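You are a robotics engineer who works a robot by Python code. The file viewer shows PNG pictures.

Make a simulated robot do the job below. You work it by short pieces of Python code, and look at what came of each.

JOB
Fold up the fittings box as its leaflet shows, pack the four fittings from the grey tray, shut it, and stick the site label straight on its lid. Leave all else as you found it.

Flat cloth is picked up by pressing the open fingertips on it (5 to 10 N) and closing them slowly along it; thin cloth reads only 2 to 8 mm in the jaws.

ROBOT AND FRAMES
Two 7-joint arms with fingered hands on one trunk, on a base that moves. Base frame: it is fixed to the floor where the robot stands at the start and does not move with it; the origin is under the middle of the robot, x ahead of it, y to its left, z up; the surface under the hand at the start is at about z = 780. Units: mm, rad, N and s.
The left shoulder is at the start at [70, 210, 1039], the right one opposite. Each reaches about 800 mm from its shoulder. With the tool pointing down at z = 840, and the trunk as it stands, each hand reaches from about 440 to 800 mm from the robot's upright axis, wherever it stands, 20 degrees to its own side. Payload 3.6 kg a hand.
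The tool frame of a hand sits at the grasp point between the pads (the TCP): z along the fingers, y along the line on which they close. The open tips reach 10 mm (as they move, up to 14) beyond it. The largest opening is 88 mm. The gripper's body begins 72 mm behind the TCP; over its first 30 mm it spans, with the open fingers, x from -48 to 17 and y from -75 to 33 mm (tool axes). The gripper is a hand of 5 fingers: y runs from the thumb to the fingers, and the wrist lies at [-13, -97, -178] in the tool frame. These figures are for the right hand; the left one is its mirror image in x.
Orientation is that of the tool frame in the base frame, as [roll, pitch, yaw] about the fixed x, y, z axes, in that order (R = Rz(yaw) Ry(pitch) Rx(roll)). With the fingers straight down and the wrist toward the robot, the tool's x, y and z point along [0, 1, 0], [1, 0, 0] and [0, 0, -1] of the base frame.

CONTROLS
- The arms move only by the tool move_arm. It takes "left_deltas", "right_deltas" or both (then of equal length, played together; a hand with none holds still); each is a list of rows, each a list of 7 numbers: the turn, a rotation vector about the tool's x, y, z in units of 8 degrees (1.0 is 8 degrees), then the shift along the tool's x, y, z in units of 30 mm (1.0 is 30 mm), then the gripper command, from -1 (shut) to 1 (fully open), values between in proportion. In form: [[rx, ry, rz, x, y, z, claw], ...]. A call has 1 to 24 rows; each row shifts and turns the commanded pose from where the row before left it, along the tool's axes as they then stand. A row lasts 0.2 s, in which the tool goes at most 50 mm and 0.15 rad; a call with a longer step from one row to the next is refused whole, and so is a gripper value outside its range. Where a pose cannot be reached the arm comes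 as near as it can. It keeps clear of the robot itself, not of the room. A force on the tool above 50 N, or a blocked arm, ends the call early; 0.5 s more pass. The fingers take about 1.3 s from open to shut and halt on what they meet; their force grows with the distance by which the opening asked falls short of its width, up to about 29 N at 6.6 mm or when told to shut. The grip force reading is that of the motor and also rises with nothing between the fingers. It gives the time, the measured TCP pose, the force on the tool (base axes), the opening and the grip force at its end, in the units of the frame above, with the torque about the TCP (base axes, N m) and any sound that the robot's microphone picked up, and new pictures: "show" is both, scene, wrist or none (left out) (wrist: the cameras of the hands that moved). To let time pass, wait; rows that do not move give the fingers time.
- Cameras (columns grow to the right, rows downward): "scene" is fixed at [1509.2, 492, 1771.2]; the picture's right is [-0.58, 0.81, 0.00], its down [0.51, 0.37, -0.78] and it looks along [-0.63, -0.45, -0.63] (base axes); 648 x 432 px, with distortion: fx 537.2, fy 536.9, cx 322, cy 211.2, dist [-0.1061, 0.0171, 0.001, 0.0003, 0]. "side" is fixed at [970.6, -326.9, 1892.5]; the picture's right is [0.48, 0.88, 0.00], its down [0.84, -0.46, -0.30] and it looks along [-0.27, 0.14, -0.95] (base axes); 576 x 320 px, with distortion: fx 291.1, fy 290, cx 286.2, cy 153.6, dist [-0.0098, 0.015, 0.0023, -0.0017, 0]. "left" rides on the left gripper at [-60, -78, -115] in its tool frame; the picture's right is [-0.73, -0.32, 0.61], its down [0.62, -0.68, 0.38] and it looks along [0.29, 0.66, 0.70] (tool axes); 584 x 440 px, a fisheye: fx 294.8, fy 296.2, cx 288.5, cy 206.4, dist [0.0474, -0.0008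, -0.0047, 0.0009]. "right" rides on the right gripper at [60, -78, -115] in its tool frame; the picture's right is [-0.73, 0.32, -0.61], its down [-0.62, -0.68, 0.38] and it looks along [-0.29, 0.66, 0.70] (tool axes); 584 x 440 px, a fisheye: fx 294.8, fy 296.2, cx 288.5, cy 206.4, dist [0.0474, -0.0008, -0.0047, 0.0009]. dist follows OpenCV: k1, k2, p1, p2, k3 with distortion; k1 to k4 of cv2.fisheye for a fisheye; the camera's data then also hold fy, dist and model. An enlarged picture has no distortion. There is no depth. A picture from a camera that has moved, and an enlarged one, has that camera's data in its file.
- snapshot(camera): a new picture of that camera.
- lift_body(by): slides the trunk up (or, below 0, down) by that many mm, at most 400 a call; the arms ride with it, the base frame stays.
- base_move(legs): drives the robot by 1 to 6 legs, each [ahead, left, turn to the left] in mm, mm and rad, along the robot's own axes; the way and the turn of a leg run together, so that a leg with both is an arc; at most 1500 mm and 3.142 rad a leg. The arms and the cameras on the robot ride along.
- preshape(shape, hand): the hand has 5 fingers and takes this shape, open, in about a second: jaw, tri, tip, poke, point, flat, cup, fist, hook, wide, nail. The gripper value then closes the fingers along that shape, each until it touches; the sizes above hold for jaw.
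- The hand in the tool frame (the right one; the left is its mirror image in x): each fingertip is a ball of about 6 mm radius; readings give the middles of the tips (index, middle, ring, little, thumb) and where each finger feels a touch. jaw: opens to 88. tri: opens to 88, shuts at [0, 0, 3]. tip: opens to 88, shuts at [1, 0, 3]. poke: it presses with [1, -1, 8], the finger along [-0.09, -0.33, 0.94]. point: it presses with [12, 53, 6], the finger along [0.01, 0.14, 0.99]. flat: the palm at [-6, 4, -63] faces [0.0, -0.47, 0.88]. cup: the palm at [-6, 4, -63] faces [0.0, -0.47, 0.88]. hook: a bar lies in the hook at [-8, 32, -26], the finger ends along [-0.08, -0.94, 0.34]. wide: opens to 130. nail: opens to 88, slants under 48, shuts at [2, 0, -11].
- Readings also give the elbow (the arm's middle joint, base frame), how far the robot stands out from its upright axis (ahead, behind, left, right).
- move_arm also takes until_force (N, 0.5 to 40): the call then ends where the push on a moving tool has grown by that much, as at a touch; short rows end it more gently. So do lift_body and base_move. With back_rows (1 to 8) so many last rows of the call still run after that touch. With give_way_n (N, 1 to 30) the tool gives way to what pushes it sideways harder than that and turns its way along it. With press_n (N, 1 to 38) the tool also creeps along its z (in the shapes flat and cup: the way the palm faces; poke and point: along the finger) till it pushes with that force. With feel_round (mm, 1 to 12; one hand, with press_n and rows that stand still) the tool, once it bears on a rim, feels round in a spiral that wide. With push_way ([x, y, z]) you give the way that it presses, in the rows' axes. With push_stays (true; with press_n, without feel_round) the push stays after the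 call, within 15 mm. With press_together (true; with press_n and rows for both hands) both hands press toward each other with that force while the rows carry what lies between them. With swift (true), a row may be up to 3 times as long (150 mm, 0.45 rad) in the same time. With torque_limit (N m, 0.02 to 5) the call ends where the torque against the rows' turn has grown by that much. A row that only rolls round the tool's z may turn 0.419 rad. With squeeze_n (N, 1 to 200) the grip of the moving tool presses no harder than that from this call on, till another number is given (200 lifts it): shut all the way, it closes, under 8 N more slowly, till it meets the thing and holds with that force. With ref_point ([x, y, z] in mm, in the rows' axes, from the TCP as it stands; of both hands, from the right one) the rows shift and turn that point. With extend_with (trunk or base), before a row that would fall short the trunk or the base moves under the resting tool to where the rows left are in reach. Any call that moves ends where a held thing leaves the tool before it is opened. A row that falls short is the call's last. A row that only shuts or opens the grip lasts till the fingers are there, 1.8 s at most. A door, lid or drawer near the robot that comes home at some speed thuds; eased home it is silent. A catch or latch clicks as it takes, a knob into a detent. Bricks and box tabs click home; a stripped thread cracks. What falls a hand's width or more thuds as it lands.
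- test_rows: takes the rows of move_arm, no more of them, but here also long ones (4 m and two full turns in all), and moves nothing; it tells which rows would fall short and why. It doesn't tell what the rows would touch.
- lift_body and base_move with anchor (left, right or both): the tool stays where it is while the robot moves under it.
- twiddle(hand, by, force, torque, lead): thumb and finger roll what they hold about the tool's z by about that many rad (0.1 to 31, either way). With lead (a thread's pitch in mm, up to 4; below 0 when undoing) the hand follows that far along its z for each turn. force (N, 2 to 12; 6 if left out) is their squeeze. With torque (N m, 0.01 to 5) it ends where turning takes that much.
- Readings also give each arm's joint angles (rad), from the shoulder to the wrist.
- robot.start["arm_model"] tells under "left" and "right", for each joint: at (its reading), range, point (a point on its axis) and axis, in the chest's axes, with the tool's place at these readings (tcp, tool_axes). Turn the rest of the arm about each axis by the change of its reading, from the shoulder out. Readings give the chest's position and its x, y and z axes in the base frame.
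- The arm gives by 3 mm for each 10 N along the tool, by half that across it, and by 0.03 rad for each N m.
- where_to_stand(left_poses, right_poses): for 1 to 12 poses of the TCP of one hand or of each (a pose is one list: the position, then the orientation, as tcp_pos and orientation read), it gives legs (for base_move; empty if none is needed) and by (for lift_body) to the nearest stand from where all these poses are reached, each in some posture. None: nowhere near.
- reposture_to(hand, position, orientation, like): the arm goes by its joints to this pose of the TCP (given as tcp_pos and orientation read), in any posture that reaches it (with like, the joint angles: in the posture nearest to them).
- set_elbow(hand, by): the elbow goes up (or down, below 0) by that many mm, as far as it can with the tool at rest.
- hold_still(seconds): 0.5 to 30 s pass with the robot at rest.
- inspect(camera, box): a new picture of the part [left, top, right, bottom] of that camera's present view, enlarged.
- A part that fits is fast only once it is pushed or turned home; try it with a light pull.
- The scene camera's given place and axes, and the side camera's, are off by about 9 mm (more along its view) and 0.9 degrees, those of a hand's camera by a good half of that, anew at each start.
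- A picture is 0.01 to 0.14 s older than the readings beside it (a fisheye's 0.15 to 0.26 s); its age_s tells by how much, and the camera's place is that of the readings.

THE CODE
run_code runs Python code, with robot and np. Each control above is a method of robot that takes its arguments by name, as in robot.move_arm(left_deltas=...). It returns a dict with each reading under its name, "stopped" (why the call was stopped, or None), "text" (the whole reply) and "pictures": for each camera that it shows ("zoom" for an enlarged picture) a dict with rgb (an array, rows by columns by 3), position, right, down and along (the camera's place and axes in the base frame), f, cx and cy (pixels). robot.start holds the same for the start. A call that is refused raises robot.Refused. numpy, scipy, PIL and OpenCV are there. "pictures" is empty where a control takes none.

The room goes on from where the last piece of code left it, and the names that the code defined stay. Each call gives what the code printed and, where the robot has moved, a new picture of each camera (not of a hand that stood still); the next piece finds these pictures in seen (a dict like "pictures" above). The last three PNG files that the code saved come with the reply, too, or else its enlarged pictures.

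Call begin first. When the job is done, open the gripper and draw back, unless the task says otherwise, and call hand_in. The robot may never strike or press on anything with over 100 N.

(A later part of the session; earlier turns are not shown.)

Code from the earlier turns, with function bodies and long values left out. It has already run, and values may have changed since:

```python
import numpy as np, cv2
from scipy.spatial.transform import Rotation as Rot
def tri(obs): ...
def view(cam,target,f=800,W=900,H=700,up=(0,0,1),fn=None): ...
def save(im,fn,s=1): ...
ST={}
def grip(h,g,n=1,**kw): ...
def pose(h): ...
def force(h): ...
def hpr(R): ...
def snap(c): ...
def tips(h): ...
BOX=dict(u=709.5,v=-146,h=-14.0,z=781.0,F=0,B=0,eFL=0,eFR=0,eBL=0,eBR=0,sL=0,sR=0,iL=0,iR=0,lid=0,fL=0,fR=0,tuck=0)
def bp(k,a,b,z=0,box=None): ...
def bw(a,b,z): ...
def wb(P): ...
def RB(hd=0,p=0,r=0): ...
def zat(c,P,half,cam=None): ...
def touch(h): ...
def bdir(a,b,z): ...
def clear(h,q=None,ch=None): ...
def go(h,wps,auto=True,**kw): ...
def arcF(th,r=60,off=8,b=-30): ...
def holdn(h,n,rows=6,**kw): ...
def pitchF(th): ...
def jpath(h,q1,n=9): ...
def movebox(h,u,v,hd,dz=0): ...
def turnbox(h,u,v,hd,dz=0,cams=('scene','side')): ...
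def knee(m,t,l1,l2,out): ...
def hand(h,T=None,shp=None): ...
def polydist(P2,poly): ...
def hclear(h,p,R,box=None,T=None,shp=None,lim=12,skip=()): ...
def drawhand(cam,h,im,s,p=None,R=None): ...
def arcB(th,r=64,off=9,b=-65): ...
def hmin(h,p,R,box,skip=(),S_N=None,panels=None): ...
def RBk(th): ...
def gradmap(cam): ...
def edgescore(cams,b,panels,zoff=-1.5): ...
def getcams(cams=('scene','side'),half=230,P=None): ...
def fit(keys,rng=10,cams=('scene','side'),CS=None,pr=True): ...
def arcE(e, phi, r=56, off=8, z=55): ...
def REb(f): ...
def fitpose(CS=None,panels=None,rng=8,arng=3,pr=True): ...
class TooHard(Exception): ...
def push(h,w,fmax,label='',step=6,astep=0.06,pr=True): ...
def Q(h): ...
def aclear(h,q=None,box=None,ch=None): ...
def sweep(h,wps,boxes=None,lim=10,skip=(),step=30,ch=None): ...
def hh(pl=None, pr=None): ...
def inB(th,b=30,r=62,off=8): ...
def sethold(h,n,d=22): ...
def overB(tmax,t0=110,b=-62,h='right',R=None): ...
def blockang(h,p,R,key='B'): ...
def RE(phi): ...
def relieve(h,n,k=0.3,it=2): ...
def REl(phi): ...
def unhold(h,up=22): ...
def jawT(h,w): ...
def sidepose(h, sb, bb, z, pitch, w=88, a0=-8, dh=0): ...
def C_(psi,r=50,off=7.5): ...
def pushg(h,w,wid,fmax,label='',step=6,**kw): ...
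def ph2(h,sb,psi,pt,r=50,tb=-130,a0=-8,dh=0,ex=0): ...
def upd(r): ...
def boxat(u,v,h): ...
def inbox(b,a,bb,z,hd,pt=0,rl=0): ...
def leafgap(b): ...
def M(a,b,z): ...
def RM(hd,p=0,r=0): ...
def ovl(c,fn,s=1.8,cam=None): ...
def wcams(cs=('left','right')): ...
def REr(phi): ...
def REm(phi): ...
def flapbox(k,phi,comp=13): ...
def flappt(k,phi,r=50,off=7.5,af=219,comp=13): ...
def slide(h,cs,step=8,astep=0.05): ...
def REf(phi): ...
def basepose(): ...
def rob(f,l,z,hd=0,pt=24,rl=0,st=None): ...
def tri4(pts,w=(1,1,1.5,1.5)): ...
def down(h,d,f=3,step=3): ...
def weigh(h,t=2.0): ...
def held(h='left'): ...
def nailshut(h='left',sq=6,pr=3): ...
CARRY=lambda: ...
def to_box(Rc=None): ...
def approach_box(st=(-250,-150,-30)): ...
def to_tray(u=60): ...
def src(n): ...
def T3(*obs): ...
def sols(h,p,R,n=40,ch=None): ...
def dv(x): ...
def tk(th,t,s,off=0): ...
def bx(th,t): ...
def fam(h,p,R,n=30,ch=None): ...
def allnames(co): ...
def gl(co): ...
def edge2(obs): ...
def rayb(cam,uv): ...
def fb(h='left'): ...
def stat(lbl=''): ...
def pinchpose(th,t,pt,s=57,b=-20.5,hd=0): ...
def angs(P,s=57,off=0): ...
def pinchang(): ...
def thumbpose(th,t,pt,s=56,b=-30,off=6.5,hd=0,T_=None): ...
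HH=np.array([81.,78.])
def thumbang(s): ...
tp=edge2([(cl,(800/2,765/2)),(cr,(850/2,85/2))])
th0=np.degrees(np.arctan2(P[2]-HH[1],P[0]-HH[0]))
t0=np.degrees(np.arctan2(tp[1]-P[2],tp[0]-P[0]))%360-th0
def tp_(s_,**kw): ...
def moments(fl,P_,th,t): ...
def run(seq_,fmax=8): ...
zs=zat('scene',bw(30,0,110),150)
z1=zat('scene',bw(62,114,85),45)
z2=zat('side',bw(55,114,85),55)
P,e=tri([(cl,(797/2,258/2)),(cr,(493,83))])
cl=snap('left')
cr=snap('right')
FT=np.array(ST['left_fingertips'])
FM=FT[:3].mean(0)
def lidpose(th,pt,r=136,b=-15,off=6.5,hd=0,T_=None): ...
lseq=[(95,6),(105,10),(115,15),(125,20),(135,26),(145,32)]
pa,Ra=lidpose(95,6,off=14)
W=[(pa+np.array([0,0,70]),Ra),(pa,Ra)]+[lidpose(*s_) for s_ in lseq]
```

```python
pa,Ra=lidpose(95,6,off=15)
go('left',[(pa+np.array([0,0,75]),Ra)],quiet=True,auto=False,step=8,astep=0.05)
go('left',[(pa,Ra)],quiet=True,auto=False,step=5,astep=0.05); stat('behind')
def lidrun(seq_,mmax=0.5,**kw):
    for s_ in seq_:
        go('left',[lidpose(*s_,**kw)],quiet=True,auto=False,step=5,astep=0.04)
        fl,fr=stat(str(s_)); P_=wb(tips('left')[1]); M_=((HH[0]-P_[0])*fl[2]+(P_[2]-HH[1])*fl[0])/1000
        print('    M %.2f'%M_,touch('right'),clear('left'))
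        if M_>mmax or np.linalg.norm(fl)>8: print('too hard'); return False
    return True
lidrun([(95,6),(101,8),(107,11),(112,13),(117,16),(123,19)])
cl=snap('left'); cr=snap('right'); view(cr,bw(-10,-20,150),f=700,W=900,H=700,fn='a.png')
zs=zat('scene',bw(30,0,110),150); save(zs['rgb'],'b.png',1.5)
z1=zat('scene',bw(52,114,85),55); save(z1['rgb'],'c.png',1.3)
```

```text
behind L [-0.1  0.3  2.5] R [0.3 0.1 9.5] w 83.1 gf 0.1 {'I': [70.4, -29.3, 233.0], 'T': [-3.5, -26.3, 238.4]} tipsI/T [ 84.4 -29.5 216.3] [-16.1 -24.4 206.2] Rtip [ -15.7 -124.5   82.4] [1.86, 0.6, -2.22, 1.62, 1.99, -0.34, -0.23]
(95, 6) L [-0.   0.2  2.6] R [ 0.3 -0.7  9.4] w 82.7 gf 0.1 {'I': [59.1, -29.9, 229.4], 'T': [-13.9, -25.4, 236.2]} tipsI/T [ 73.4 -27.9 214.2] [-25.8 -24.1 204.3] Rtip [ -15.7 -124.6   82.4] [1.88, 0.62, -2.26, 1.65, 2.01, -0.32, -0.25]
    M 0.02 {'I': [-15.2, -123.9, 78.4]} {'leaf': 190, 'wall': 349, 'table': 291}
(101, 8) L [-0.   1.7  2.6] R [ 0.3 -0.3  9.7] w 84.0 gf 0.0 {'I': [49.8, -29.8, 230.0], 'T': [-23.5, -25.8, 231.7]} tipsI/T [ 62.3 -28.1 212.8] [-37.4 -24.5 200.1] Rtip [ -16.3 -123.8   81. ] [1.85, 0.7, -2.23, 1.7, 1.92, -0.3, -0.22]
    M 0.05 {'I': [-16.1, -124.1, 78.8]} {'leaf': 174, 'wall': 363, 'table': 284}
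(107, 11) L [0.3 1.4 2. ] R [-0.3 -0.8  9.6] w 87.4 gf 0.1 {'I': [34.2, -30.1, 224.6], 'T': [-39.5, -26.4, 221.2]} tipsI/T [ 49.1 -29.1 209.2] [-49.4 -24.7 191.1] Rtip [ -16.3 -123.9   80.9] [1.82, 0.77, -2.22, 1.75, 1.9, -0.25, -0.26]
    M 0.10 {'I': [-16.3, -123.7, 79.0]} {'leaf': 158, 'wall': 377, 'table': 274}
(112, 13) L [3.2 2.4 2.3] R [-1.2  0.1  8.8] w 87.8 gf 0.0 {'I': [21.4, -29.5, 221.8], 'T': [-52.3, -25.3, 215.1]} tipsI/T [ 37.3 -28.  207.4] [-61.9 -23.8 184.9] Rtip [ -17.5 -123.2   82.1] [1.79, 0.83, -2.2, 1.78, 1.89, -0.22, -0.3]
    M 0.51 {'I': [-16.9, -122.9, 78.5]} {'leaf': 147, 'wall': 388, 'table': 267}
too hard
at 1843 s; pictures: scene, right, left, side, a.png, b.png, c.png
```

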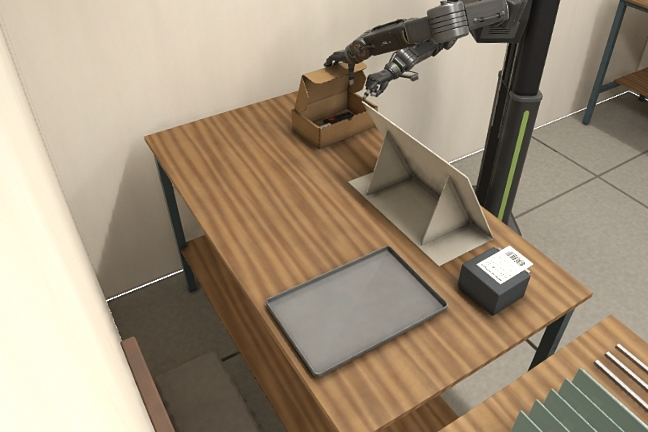

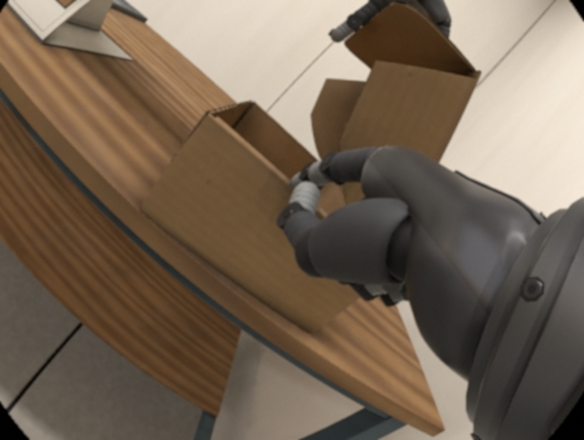

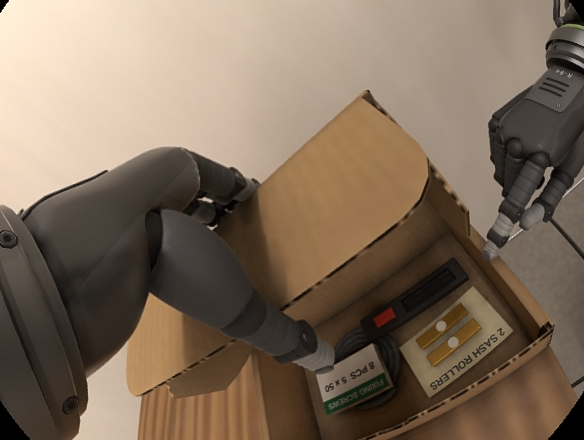

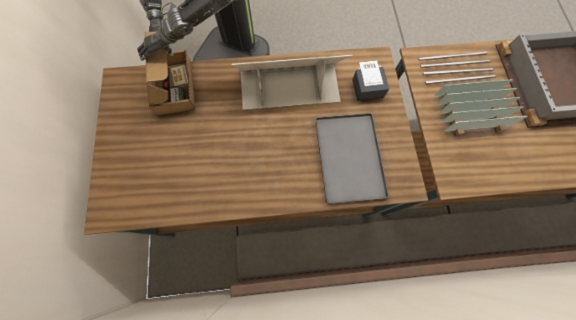

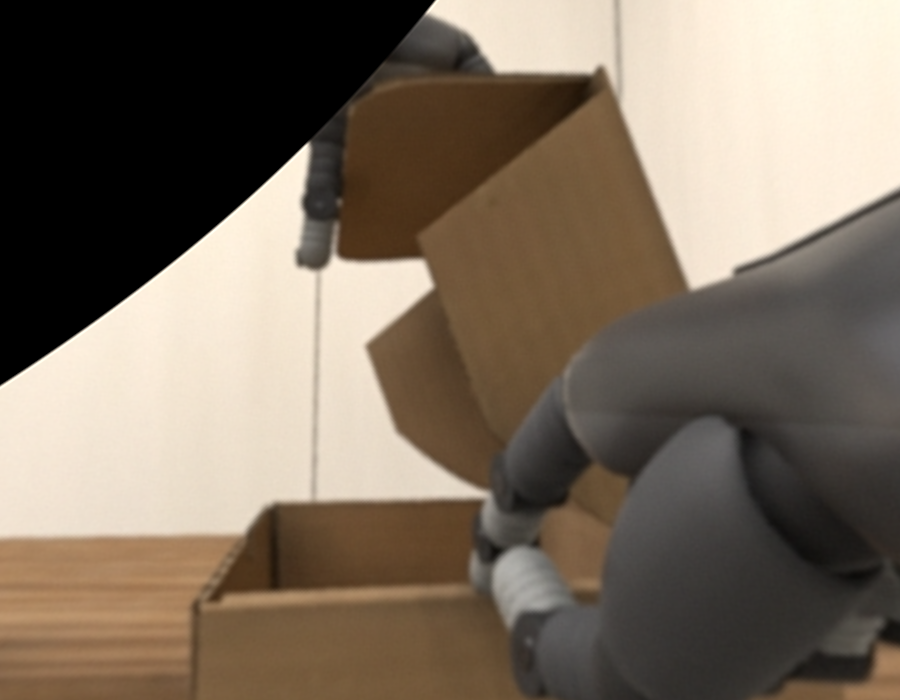

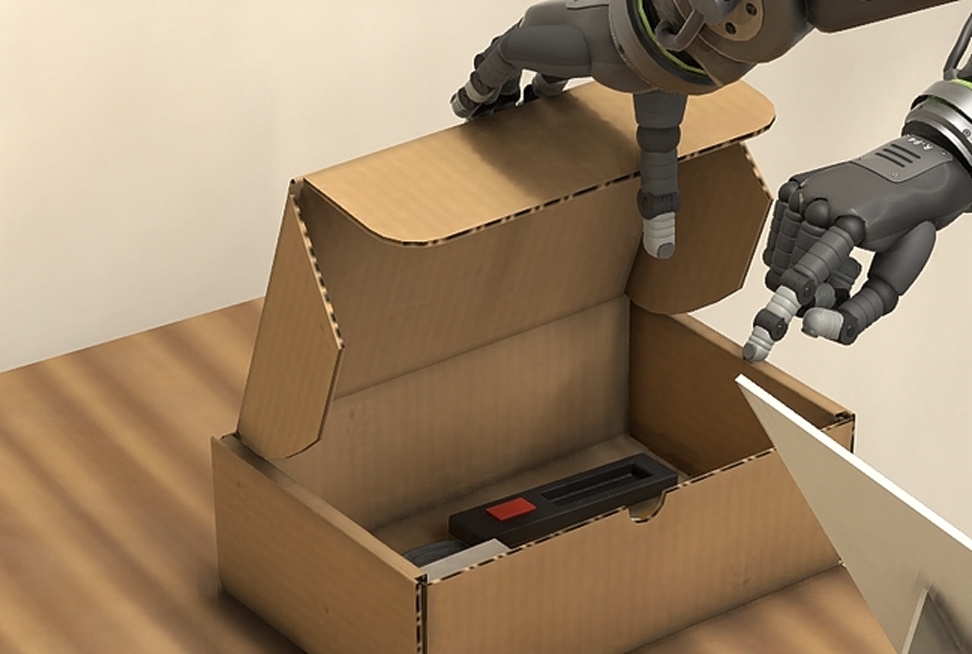

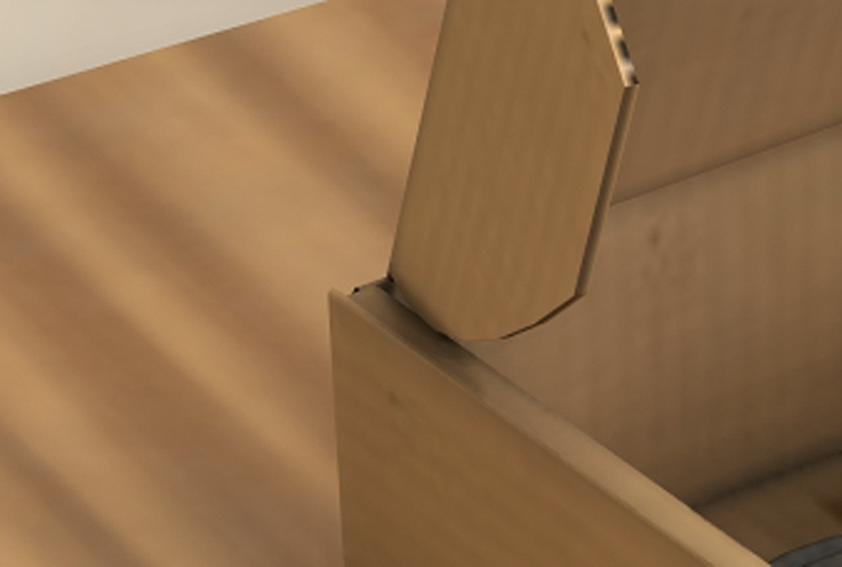

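```python
lidrun([(106,11),(99,8)])
pa,Ra=lidpose(95,6,off=10)
go('left',[(pa,Ra),(pa+np.array([0,0,25])+bdir(0,0,0),Ra),(pa+np.array([0,0,80]),Ra)],quiet=True,auto=False,step=4,astep=0.04); stat('up')
go('left',[(bw(-70,-10,300),RB(0,28,0)),(bw(-120,20,220),RB(5,40,0))],quiet=True,auto=False,step=12,astep=0.06); stat('front'); print(clear('left'))
BOX['lid']=95-BOX['B']; BOX['tuck']=73
CS=getcams(('scene','side','left','right')); fitpose(CS,rng=5,arng=3)
A3=snap('left'); save(A3['rgb'],'a.png',2)
go('left',[(bw(-110,100,210),RB(15,40,0))],quiet=True,auto=False,step=12,astep=0.06); stat('front2'); print(clear('left'))
A4=snap('left'); save(A4['rgb'],'b.png',2)
R3=snap('right'); save(R3['rgb'],'c.png',2)
```

```text
(106, 11) L [0.2 1.5 1.4] R [-0.5 -0.8 10. ] w 88.0 gf 0.1 {'I': [34.4, -29.9, 226.0], 'T': [-38.5, -25.0, 222.1]} tipsI/T [ 49.5 -28.2 210.1] [-48.1 -24.2 191.6] Rtip [ -17.6 -123.    81.7] [1.81, 0.77, -2.19, 1.74, 1.9, -0.26, -0.26]
    M 0.07 {'I': [-16.8, -123.0, 78.3]} {'leaf': 158, 'wall': 375, 'table': 275}
(99, 8) L [0.1 0.2 0.6] R [-0.5 -0.4 10.7] w 86.8 gf 0.0 {'I': [51.2, -29.6, 230.3], 'T': [-21.3, -25.5, 233.4]} tipsI/T [ 66.4 -28.3 214.8] [-34.6 -23.5 201.1] Rtip [ -16.8 -123.5   81.5] [1.84, 0.69, -2.2, 1.69, 1.9, -0.31, -0.2]
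    M 0.02 {'I': [-17.6, -123.5, 78.5]} {'leaf': 177, 'wall': 359, 'table': 287}
up L [ 0.1 -0.2 -0.1] R [-0.3 -0.6  9.2] w 87.8 gf 0.2 {} tipsI/T [ 80.3 -28.5 294.4] [-19.5 -24.1 285.4] Rtip [ -15.7 -123.5   81.9] [1.97, 0.67, -2.11, 1.67, 2.0, -0.53, -0.2]
front L [-0.3 -0.3 -0.3] R [ 0.2 -0.4  9.8] w 87.8 gf 0.1 {} tipsI/T [-81.1  18.4 250.3] [-159.    16.   187.1] Rtip [ -16.7 -122.8   81.5] [0.71, 1.29, -1.06, 1.82, 2.88, -0.36, -1.69]
{'leaf': 51, 'wall': 500, 'table': 235}
pose [ 311.54 -326.5   -84.03] [np.float64(118.1), np.float64(118.1), np.float64(118.1)]
Traceback (most recent call last):
  File "code263", line 9, in <module>
    go('left',[(bw(-110,100,210),RB(15,40,0))],quiet=True,auto=False,step=12,astep=0.06); stat('front2'); print(clear('left'))
    ~~^^^^^^^^^^^^^^^^^^^^^^^^^^^^^^^^^^^^^^^^^^^^^^^^^^^^^^^^^^^^^^^^^^^^^^^^^^^^^^^^^^
Unsafe: left clearance 5 err 1.3018590403502485e-05
at 1858 s; pictures: scene, right, left, side, a.png
```

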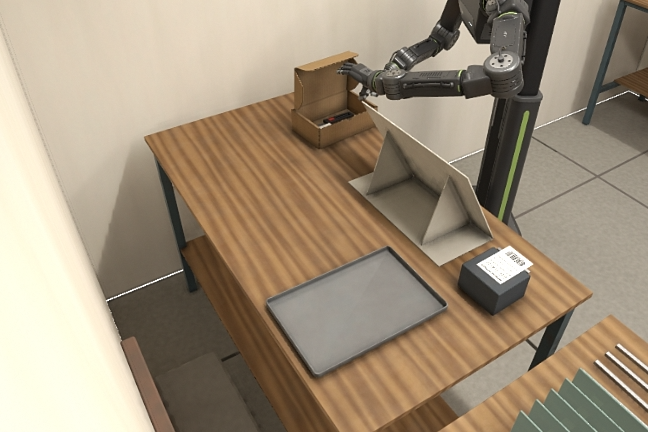

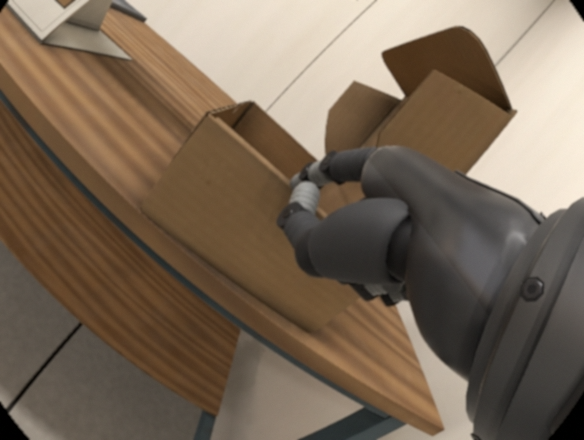

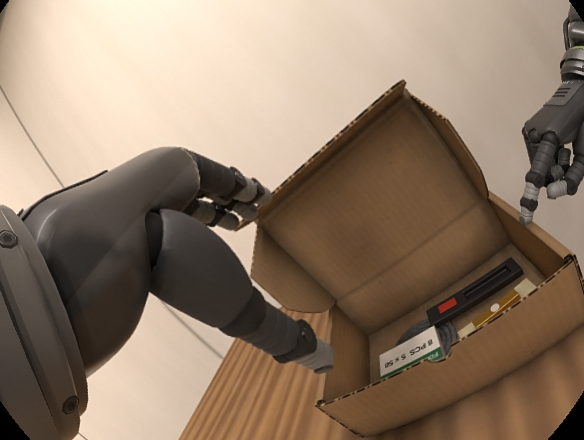

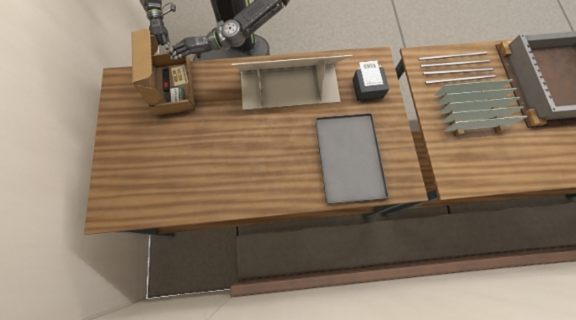

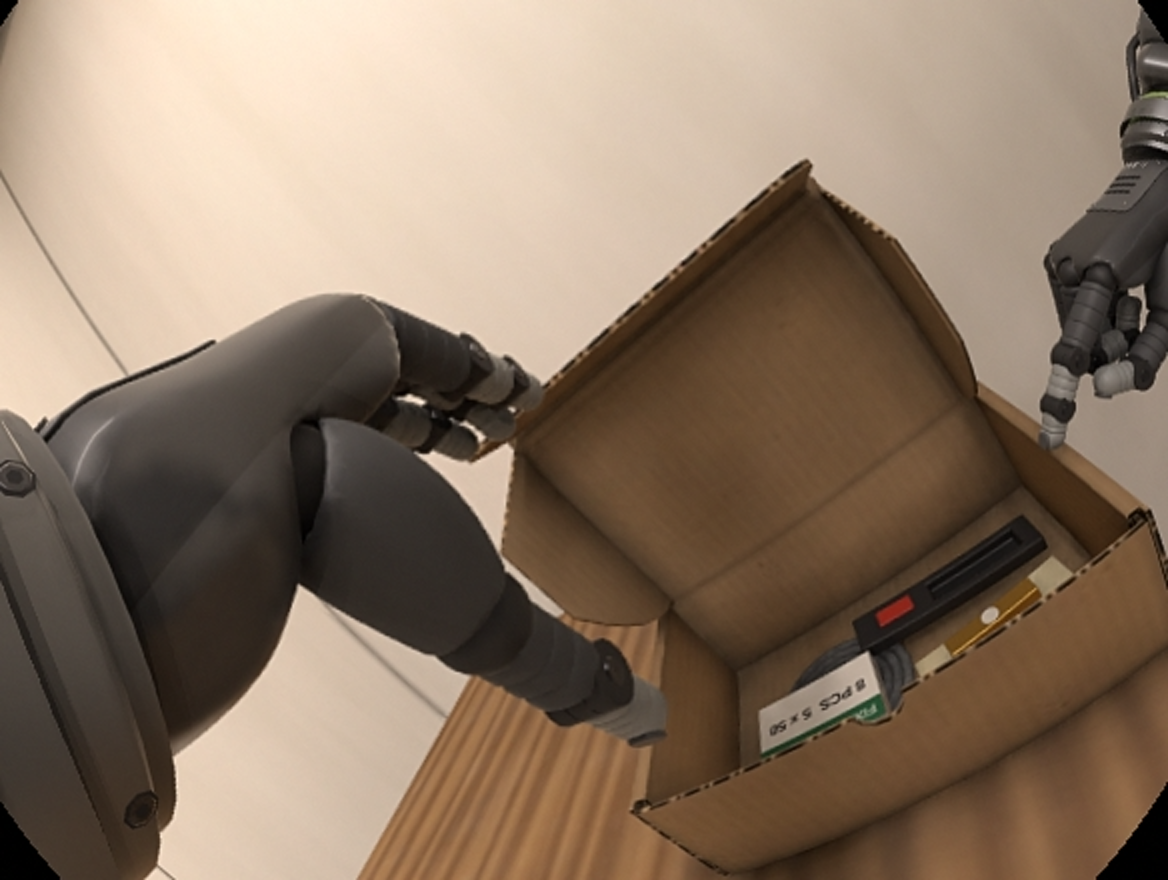

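```python
def HS(hd=0,tilt=20,roll=0):
    z=bdir(np.cos(np.radians(hd))*np.cos(np.radians(tilt)),np.sin(np.radians(hd))*np.cos(np.radians(tilt)),-np.sin(np.radians(tilt)))
    y=bdir(-np.sin(np.radians(hd)),np.cos(np.radians(hd)),0); x=np.cross(y,z)
    return np.c_[x,y,z]@Rot.from_euler('z',np.radians(roll)).as_matrix()
R3=snap('right'); save(R3['rgb'],'c.png',2)
print(Q('left'))
for hd_,tl,rl in [(10,25,0),(20,30,0),(20,30,-25),(20,30,25)]:
    R=HS(hd_,tl,rl); p=bw(18,130,178)-R@np.array([9,36,3.])
    print(hd_,tl,rl,hpr(R),R[:,1].round(2)); fam('left',p,R,n=16)
```

```text
[0.71, 1.29, -1.06, 1.82, 2.88, -0.36, -1.69]
10 25 0 [ 15.97  -0.   -65.  ] [0.96 0.28 0.  ]
    [ 0.37  0.24 -0.26  1.62  0.04 -0.71  1.59] {'leaf': 139, 'wall': 364, 'table': 155} [ 65. -12. 962.]
    [ 0.42 -0.4   0.42  1.61  0.16 -0.79  0.58] {'leaf': 153, 'wall': 364, 'table': 178} [ -15. -166.  980.]
    [ 0.5   0.5  -0.6   1.61 -0.03 -0.71  2.05] {'leaf': 122, 'wall': 364, 'table': 168} [ 115.   38. 1000.]
    [ 0.91  0.75 -1.27  1.61 -0.12 -0.75  2.7 ] {'leaf': 112, 'wall': 364, 'table': 185} [ 180.   65. 1088.]
    [ 1.44  0.72 -2.03  1.62 -0.16 -0.81 -3.  ] {'leaf': 123, 'wall': 364, 'table': 185} [ 217.   36. 1186.]
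20 30 0 [ 25.97  -0.   -60.  ] [0.9  0.44 0.  ]
    [ 0.37 -0.07 -0.07  1.61  2.86  0.85 -1.67] {'leaf': 190, 'wall': 358, 'table': 168} [ 24. -91. 957.]
    [ 0.42  0.18 -0.33  1.61 -0.24 -0.92  1.8 ] {'leaf': 167, 'wall': 358, 'table': 157} [ 67. -37. 965.]
20 30 -25 [ 39.1  -21.47 -57.5 ] [ 0.72  0.59 -0.37]
    [ 0.52 -0.16  0.01  1.55  2.84  1.18 -1.42] {'leaf': 210, 'wall': 354, 'table': 184} [  44. -131.  983.]
    [ 0.55 -0.38  0.26  1.55 -0.43 -1.09  1.47] {'leaf': 213, 'wall': 355, 'table': 211} [  13. -181. 1001.]
    [ 0.78  0.47 -0.8   1.55  0.15 -1.23  2.47] {'leaf': 141, 'wall': 354, 'table': 202} [ 159.   -4. 1043.]
    [ 1.2   0.64 -1.45  1.55 -2.75  1.12 -0.24] {'leaf': 141, 'wall': 354, 'table': 233} [ 208.   14. 1138.]
    [ 1.29  0.64 -1.59  1.55  0.44 -1.09  2.99] {'leaf': 145, 'wall': 354, 'table': 233} [ 214.   12. 1158.]
    [ 1.61  0.57 -2.07  1.55  0.56 -0.95 -3.  ] {'leaf': 166, 'wall': 354, 'table': 233} [ 223.  -11. 1228.]
20 30 25 [ 12.85  21.47 -57.5 ] [0.91 0.21 0.37]
    [ 0.32  0.2  -0.27  1.57  2.86  0.51 -1.67] {'leaf': 143, 'wall': 365, 'table': 143} [ 46. -15. 952.]
    [ 0.34 -0.38  0.37  1.57 -2.84  0.52 -3.  ] {'leaf': 157, 'wall': 365, 'table': 156} [ -30. -154.  969.]
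    [ 0.35 -0.39  0.38  1.58  0.31 -0.52  0.14] {'leaf': 157, 'wall': 365, 'table': 156} [ -31. -155.  969.]
    [ 0.61  0.61 -0.92  1.57  2.66  0.72 -0.82] {'leaf': 116, 'wall': 365, 'table': 160} [ 138.   52. 1025.]
    [ 1.1   0.72 -1.64  1.58 -0.44 -0.91  2.83] {'leaf': 114, 'wall': 365, 'table': 160} [ 196.   47. 1115.]
    [ 1.56  0.55 -2.36  1.57 -0.29 -1.06 -2.98] {'leaf': 135, 'wall': 365, 'table': 160} [ 222.  -12. 1207.]
at 1858 s; pictures: c.png
```

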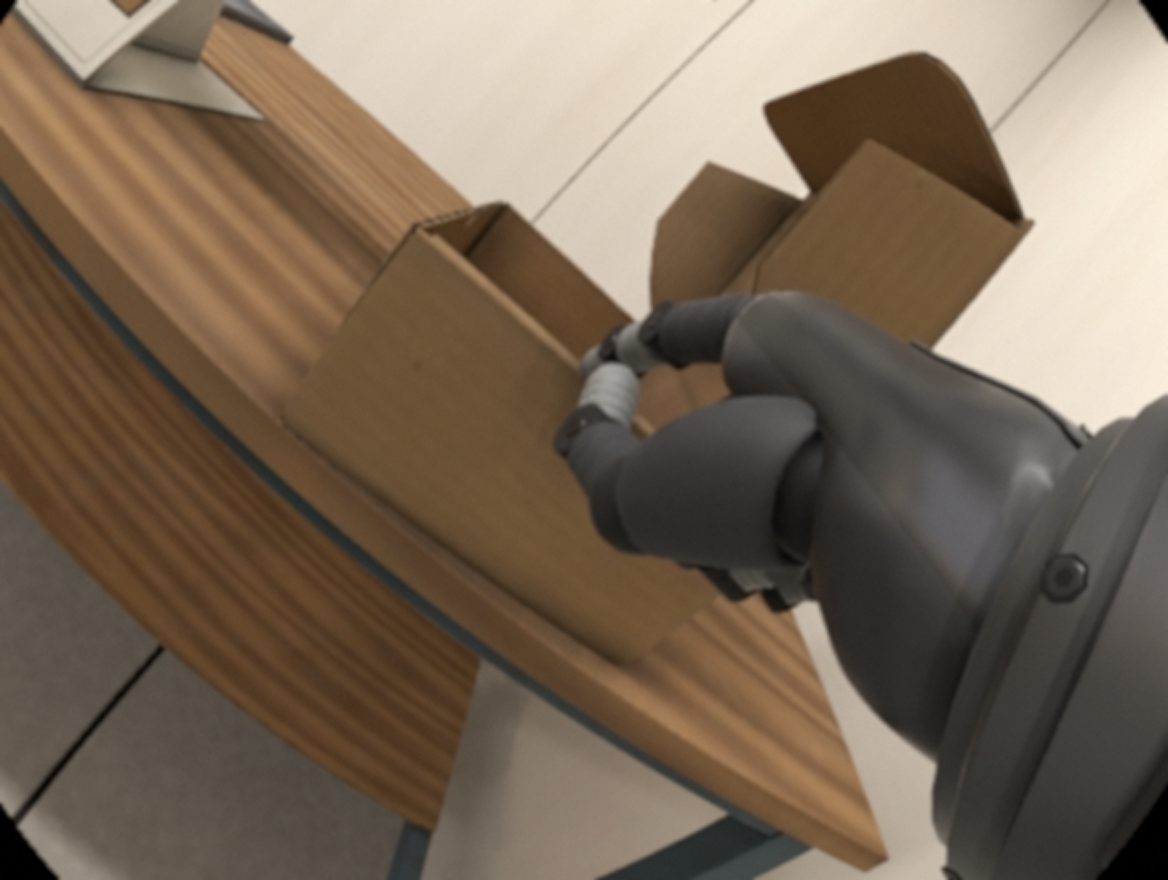

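```python
for nm,obs in [('flapL tip top',[(A3,(502,551)),(R3,(709,162))]),('flapL tip low',[(A3,(566,616)),(R3,(659,219))]),('flapR tip top',[(A3,(895,240)),(R3,(869,139))]),('crease R',[(A3,(812,178)),(R3,(1033,222))]),('F top L',[(A3,(634,809)),(R3,(503,202))]),('F top R',[(A3,(1152,515)),(R3,(417,226))])]:
    P,e=T3(*obs); print(nm,wb(P).round(1),e)
BOX['lid']=100-BOX['B']; BOX['fL']=85
print(wb(bp('fL',279,180)),wb(bp('fL',226,180)),wb(bp('fR',279,-180)))
Rs=HS(15,25,15)
def fingpose(P_,R): return bw(*P_)-R@np.array([9,36,3.]),R
W=[(bw(-100,30,210),M(RB(5,40,0),Rs,0.5) if False else Rot.from_rotvec(0.5*Rot.from_matrix(Rs@RB(5,40,0).T).as_rotvec()).as_matrix()@RB(5,40,0)),fingpose((-60,120,185),Rs),fingpose((5,132,175),Rs),fingpose((20,75,175),Rs)]
sweep('left',W,lim=14)
go('left',W[:2],test=True,auto=False)
```

```text
flapL tip top [  2. 123. 195.] [0.5, 0.5]
flapL tip low [  6.3 127.6 142.3] [0.3, 0.3]
flapR tip top [  -3.9 -111.6  196. ] [1.3, 1.3]
crease R [  62.5 -113.9  231.3] [1.7, 1.7]
F top L [-81.2 121.5  77.2] [1.2, 1.2]
F top R [ -86.1 -122.4   78.3] [0.7, 0.7]
[ -7.9  117.47 186.25] [  1.31 117.47 134.06] [  -8.11 -109.11  186.22]
0 [0.13, 1.03, -0.47, 1.94, 2.86, 0.1, -1.35] e0.001 [51, 482, 195] (216, 'F') {}
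1 [0.26, 0.68, -0.49, 1.81, 2.86, 0.58, -1.02] e0.000 [71, 441, 169] (136, 'tuck') {}
2 [0.41, 0.49, -0.57, 1.6, 2.8, 0.56, -1.06] e0.000 [106, 378, 158] (73, 'tuck') {'Im/fL': 13, 'Id/fL': 14}
3 [0.32, 0.43, -0.58, 1.75, 2.7, 0.69, -1.06] e0.000 [135, 357, 154] (58, 'tuck') {'Id/fL': -6, 'Md/fL': -6, 'Rd/fL': -5, 'Mm/fL': -3, 'Rm/fL': 0, 'Im/fL': 2, 'Ld/fL': 8, 'Mp/fL': 11, 'cam/tuck': 14}
predict left worst {'leaf': 51, 'wall': 441, 'table': 169} end {'leaf': 101, 'wall': 441, 'table': 169} err 0.001 q [0.26, 0.68, -0.49, 1.81, 2.86, 0.58, -1.02] elbow [ 81. 112. 997.]
['every row is in reach']
at 1858 s; pictures: scene, side
```

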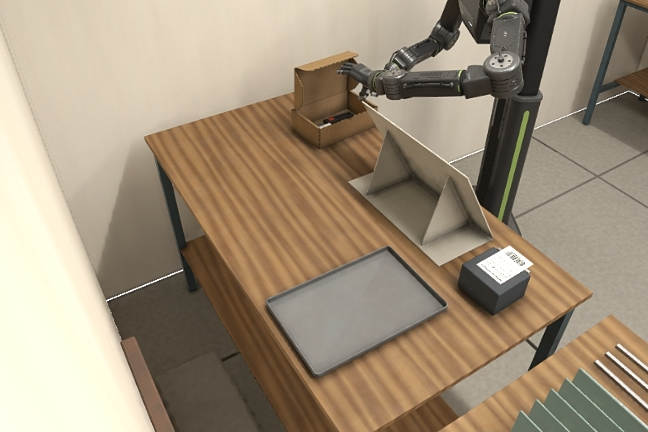

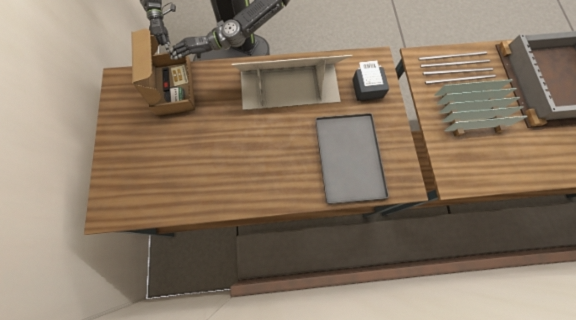

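```python
BOX['lid']=97-BOX['B']; BOX['fL']=79; BOX['fR']=91
grip('left',60/44-1,n=2)
Rc=pose('left')[1]
def rmix(Ra_,Rb_,f_): return Rot.from_rotvec(f_*Rot.from_matrix(Rb_@Ra_.T).as_rotvec()).as_matrix()@Ra_
for w in [(bw(-100,20,215),rmix(Rc,Rs,0.3)),(bw(-85,35,205),rmix(Rc,Rs,0.65)),fingpose((-55,115,190),Rs),fingpose((-25,142,182),Rs)]:
    go('left',[w],quiet=True,auto=False,step=10,astep=0.06); print(Q('left'),clear('left'),force('right').round(1))
stat('staged')
cl=snap('left'); save(cl['rgb'],'a.png',2)
zs=zat('side',bw(10,80,170),170); save(zs['rgb'],'b.png',1.5)
```

```text
[0.27, 1.15, -0.62, 1.91, 2.88, -0.08, -1.48] {'leaf': 66, 'wall': 482, 'table': 210} [-1.1  0.1  9. ]
[0.15, 0.97, -0.52, 1.96, 2.7, 0.28, -1.06] {'leaf': 84, 'wall': 468, 'table': 187} [-1.1  0.7  9.1]
[0.35, 0.78, -0.66, 1.84, 2.79, 0.64, -0.81] {'leaf': 108, 'wall': 437, 'table': 176} [-0.5  0.7  9.3]
[0.46, 0.69, -0.71, 1.66, 2.79, 0.59, -0.83] {'leaf': 98, 'wall': 409, 'table': 168} [-0.1  0.2  9.4]
staged L [-0.2  0.1 -0.3] R [ 0.1 -0.3  9.9] w 62.6 gf 0.0 {} tipsI/T [-17.9 140.7 194.3] [-10.2  73.  173.4] Rtip [ -15.  -124.1   80.9] [0.46, 0.69, -0.71, 1.66, 2.79, 0.59, -0.83]
at 1870 s; pictures: scene, right, left, side, a.png, b.png
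```

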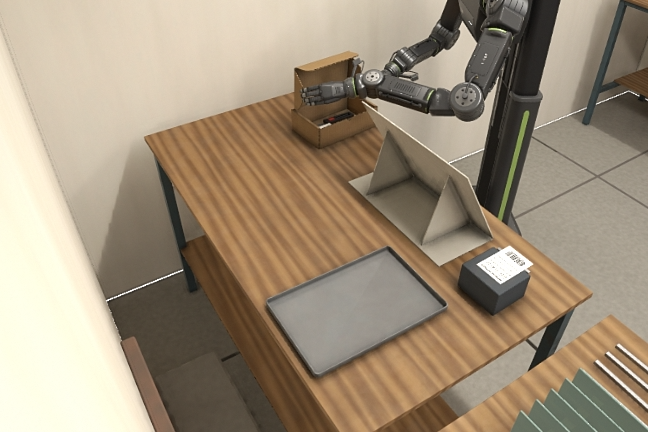

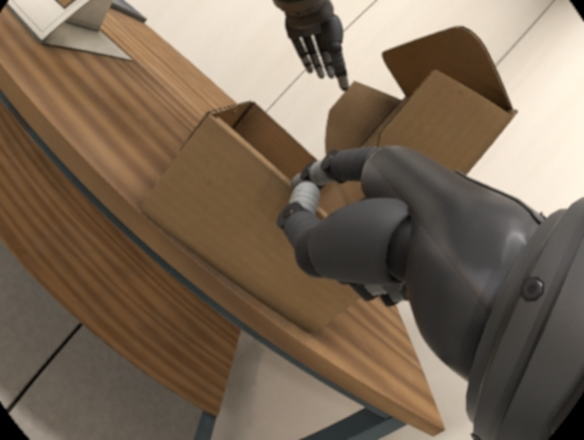

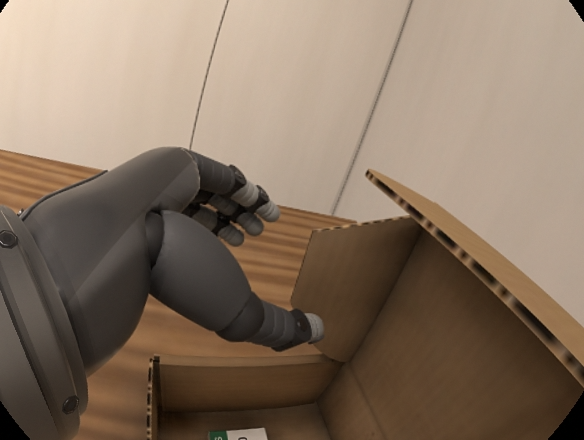

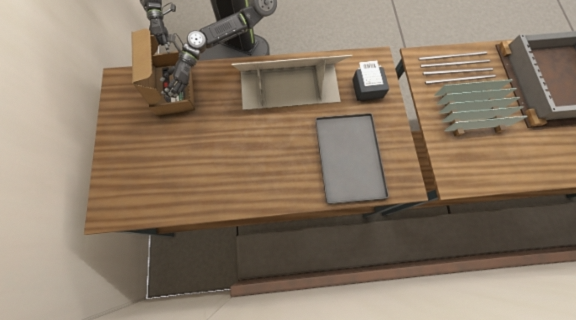

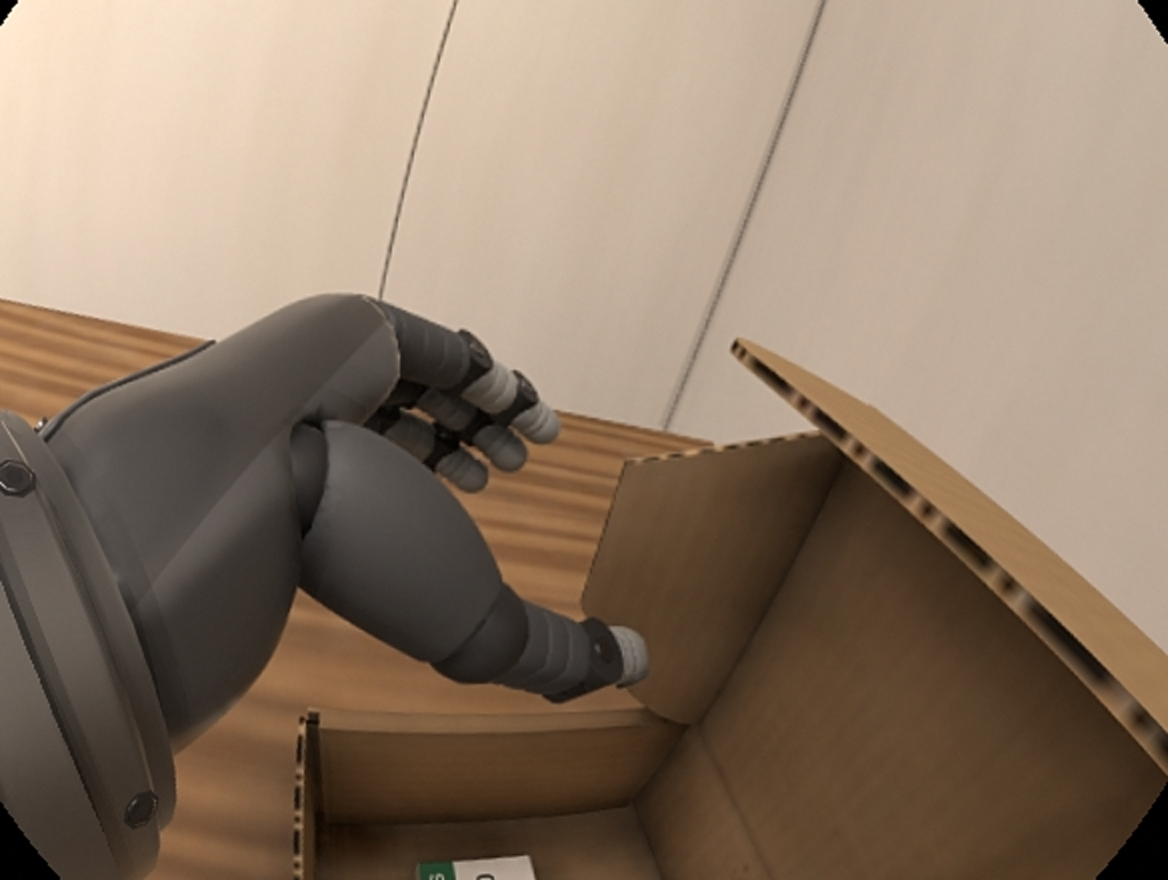

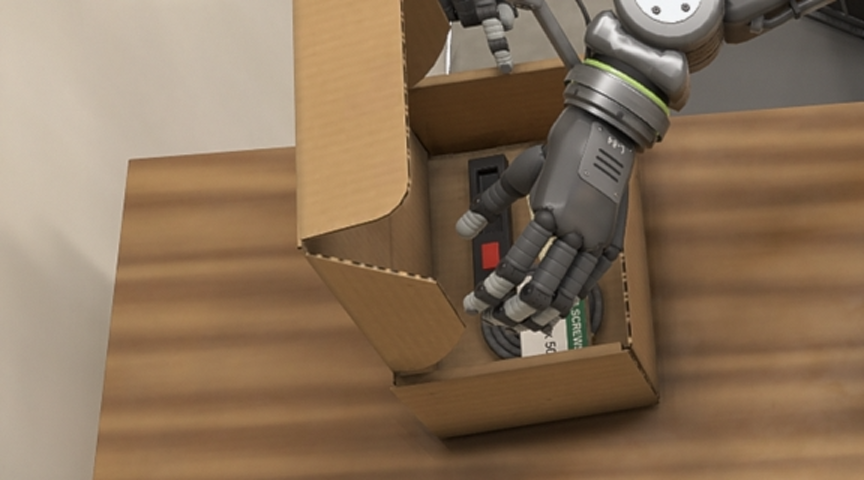

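```python
def flapP(k,phi,r=56,off=7,af=257):
    s=1 if k=='fL' else -1
    return bp(k,af,s*(111.5+r),-off,dict(BOX,**{k:phi}))
print(wb(flapP('fL',79)),wb(flapP('fL',132)))
FM1=np.array(ST['left_fingertips'][1])
def fp_(phi,R=None,**kw):
    R=Rs if R is None else R
    return flapP('fL',phi,**kw)-R@FM1,R
sweep('left',[fp_(79,off=16)]+[fp_(x) for x in (79,100,120,132)],boxes=[{'fL':x} for x in (79,79,100,120,132)],lim=12)
go('left',[fp_(79,off=16,r=85),fp_(79,off=16)],quiet=True,auto=False,step=6); stat('beside')
for phi in (82,92,102,112,120,127,133):
    go('left',[fp_(phi)],quiet=True,auto=False,step=4); fl,fr=stat(str(phi))
    if np.linalg.norm(fl)>6: print('too hard'); break
zs=zat('side',bw(10,80,170),170); save(zs['rgb'],'b.png',1.5)
cl=snap('left'); save(cl['rgb'],'a.png',2)
```

```text
[ 15.15 129.06 170.69] [ 22.43  79.23 171.58]
0 [0.51, 0.55, -0.74, 1.53, 2.72, 0.58, -0.84] e0.000 [103, 366, 154] (71, 'tuck') {'Im/fL': 2, 'Id/fL': 3, 'Mm/fL': 5, 'Md/fL': 5, 'Rd/fL': 7, 'Ip/fL': 7, 'Rm/fL': 8, 'Ld/fL': 12}
1 [0.49, 0.55, -0.73, 1.57, 2.71, 0.6, -0.84] e0.001 [115, 367, 154] (73, 'tuck') {'Id/fL': -6, 'Im/fL': -6, 'Mm/fL': -4, 'Md/fL': -4, 'Rd/fL': -1, 'Rm/fL': 3, 'Ip/fL': 5, 'Ld/fL': 8, 'Mp/fL': 9}
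2 [0.45, 0.56, -0.73, 1.65, 2.69, 0.65, -0.84] e0.000 [126, 368, 154] (76, 'tuck') {'Id/fL': -5, 'Im/fL': -4, 'Md/fL': -1, 'Mm/fL': 1, 'Rd/fL': 2, 'Ip/fL': 7, 'Rm/fL': 8, 'Ld/fL': 12}
3 [0.42, 0.55, -0.74, 1.7, 2.66, 0.7, -0.84] e0.000 [137, 362, 154] (71, 'tuck') {'Id/fL': -7, 'Im/fL': -2, 'Md/fL': -1, 'Rd/fL': 5, 'Mm/fL': 5, 'Ip/fL': 11}
4 [0.41, 0.53, -0.75, 1.72, 2.65, 0.73, -0.85] e0.001 [144, 355, 155] (66, 'tuck') {'Id/fL': -6, 'Im/fL': -1, 'Md/fL': -1, 'Rd/fL': 7, 'Mm/fL': 7}
beside L [-0.1  0.2 -0.2] R [-0.7  0.1 11.2] w 62.6 gf 0.0 {} tipsI/T [ 24.  136.8 182.4] [ 31.7  69.1 161.5] Rtip [ -16.  -124.2   82.2] [0.52, 0.56, -0.74, 1.55, 2.73, 0.59, -0.84]
82 L [0.3 0.3 0.2] R [-0.1 -0.2 10.1] w 62.2 gf 0.1 {} tipsI/T [ 20.2 125.2 182.8] [ 27.9  57.5 161.9] Rtip [ -17.  -125.4   81.2] [0.48, 0.57, -0.74, 1.6, 2.72, 0.62, -0.84]
92 L [ 0.3  0.6 -0.5] R [-0.1  1.   9.7] w 60.8 gf 0.0 {'I': [-1.3, 105.6, 194.2]} tipsI/T [ 18.5 112.8 182.6] [ 25.8  46.3 161.8] Rtip [ -15.9 -124.7   81.2] [0.46, 0.57, -0.74, 1.63, 2.69, 0.63, -0.83]
102 L [ 0.1  0.7 -0. ] R [ 0.2 -0.7  9.2] w 60.7 gf 0.1 {'I': [18.3, 100.2, 182.8]} tipsI/T [ 18.1 106.3 182.6] [ 25.6  38.1 161.3] Rtip [ -16.9 -123.2   81.4] [0.44, 0.57, -0.74, 1.66, 2.68, 0.65, -0.83]
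112 L [-0.2  1.3 -0.3] R [-0.  -0.2  9.8] w 61.4 gf 0.0 {'I': [23.4, 91.4, 184.5]} tipsI/T [ 21.3  96.8 183.9] [ 29.5  28.5 162.8] Rtip [ -16.6 -125.7   81.1] [0.43, 0.56, -0.74, 1.69, 2.67, 0.69, -0.83]
120 L [ 0.4  1.6 -0.5] R [-0.6 -1.   9.9] w 61.5 gf 0.1 {'I': [26.1, 82.9, 184.4]} tipsI/T [ 24.5  88.  184.3] [ 32.7  19.8 163.2] Rtip [ -15.9 -125.6   81.4] [0.42, 0.55, -0.74, 1.71, 2.66, 0.71, -0.84]
127 L [ 0.   2.2 -0.1] R [ 0.3 -0.8 10.5] w 61.7 gf 0.0 {'I': [30.4, 79.3, 183.6]} tipsI/T [ 28.1  81.3 182.8] [ 35.   14.4 162.9] Rtip [ -15.9 -124.6   82.3] [0.41, 0.54, -0.74, 1.73, 2.66, 0.72, -0.85]
133 L [-0.3  2.6  0.2] R [ 0.  -1.1 10.3] w 61.5 gf 0.2 {'I': [30.9, 73.4, 184.6]} tipsI/T [ 27.9  77.1 184.3] [ 36.    9.5 163.5] Rtip [ -15.9 -125.1   82.3] [0.41, 0.53, -0.74, 1.73, 2.65, 0.74, -0.86]
at 1884 s; pictures: scene, left, side, b.png, a.png
```

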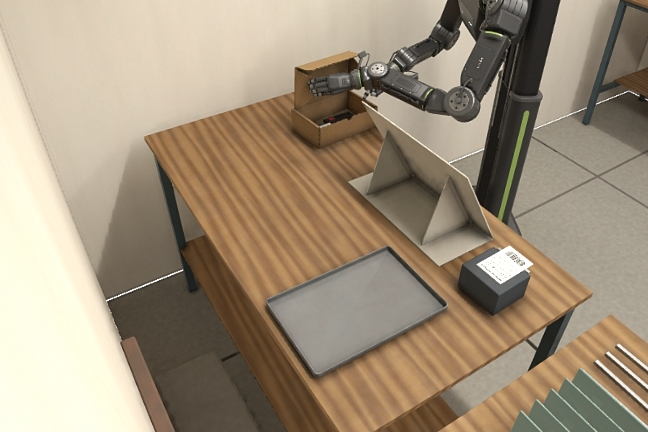

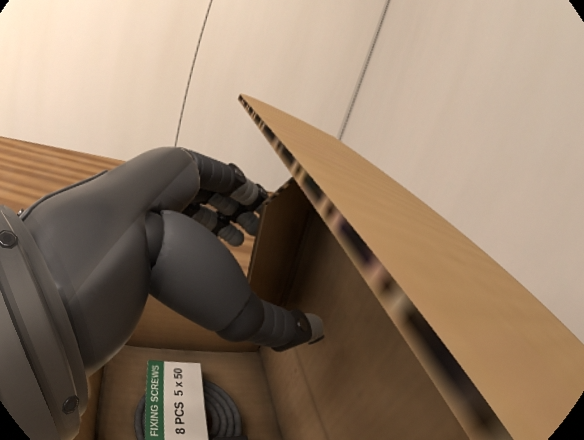

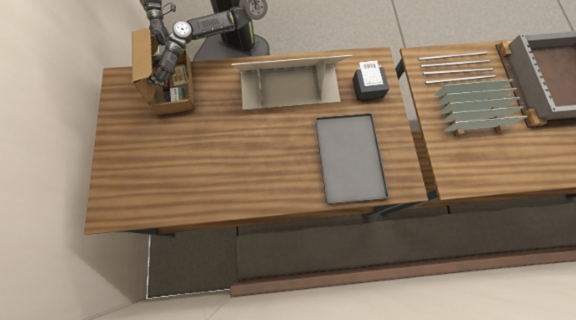

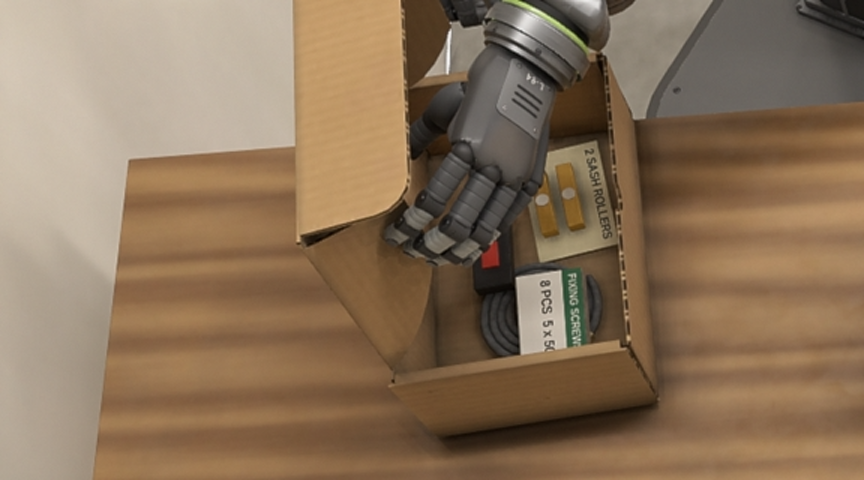

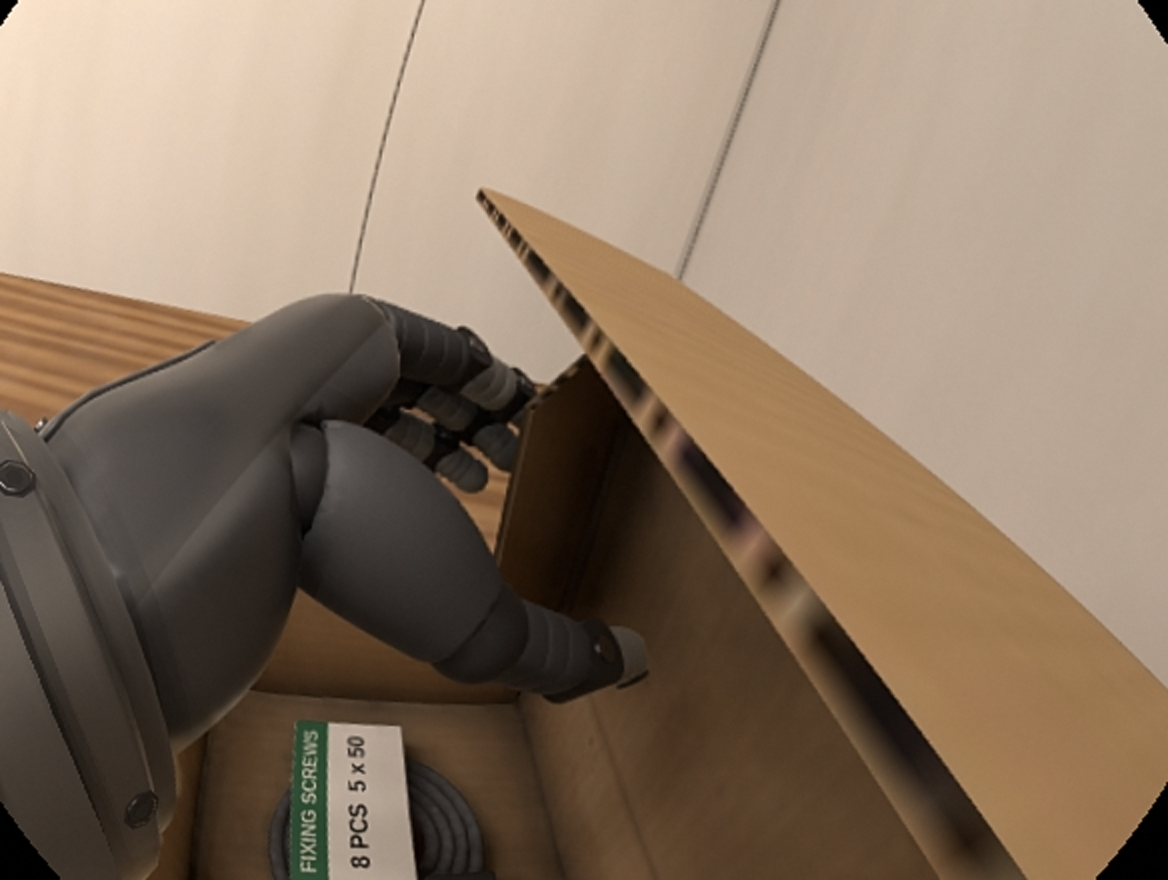

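```python
upd(robot.hold_still(seconds=2))
go('left',[fp_(x) for x in (120,105,92)]+[fp_(85,off=12)],quiet=True,auto=False,step=5); stat('released')
go('left',[fp_(82,off=14,r=95)],quiet=True,auto=False,step=6); stat('out')
A5=snap('left'); R5=snap('right'); save(A5['rgb'],'a.png',2); save(R5['rgb'],'b.png',2)
```

```text
released L [ 0.2 -0.   0. ] R [-0.3 -0.2  9.7] w 62.0 gf 0.1 {} tipsI/T [ 20.8 127.1 183.7] [ 27.7  58.1 163.9] Rtip [ -15.1 -125.    82.1] [0.49, 0.57, -0.74, 1.6, 2.73, 0.62, -0.85]
out L [0.4 0.3 0. ] R [ 0.  -0.1  9.5] w 62.0 gf 0.1 {} tipsI/T [-16.6 138.3 176.7] [ -9.7  69.3 156.9] Rtip [ -13.6 -123.7   83.2] [0.43, 0.66, -0.7, 1.63, 2.73, 0.56, -0.81]
at 1892 s; pictures: scene, left, side, a.png, b.png
```

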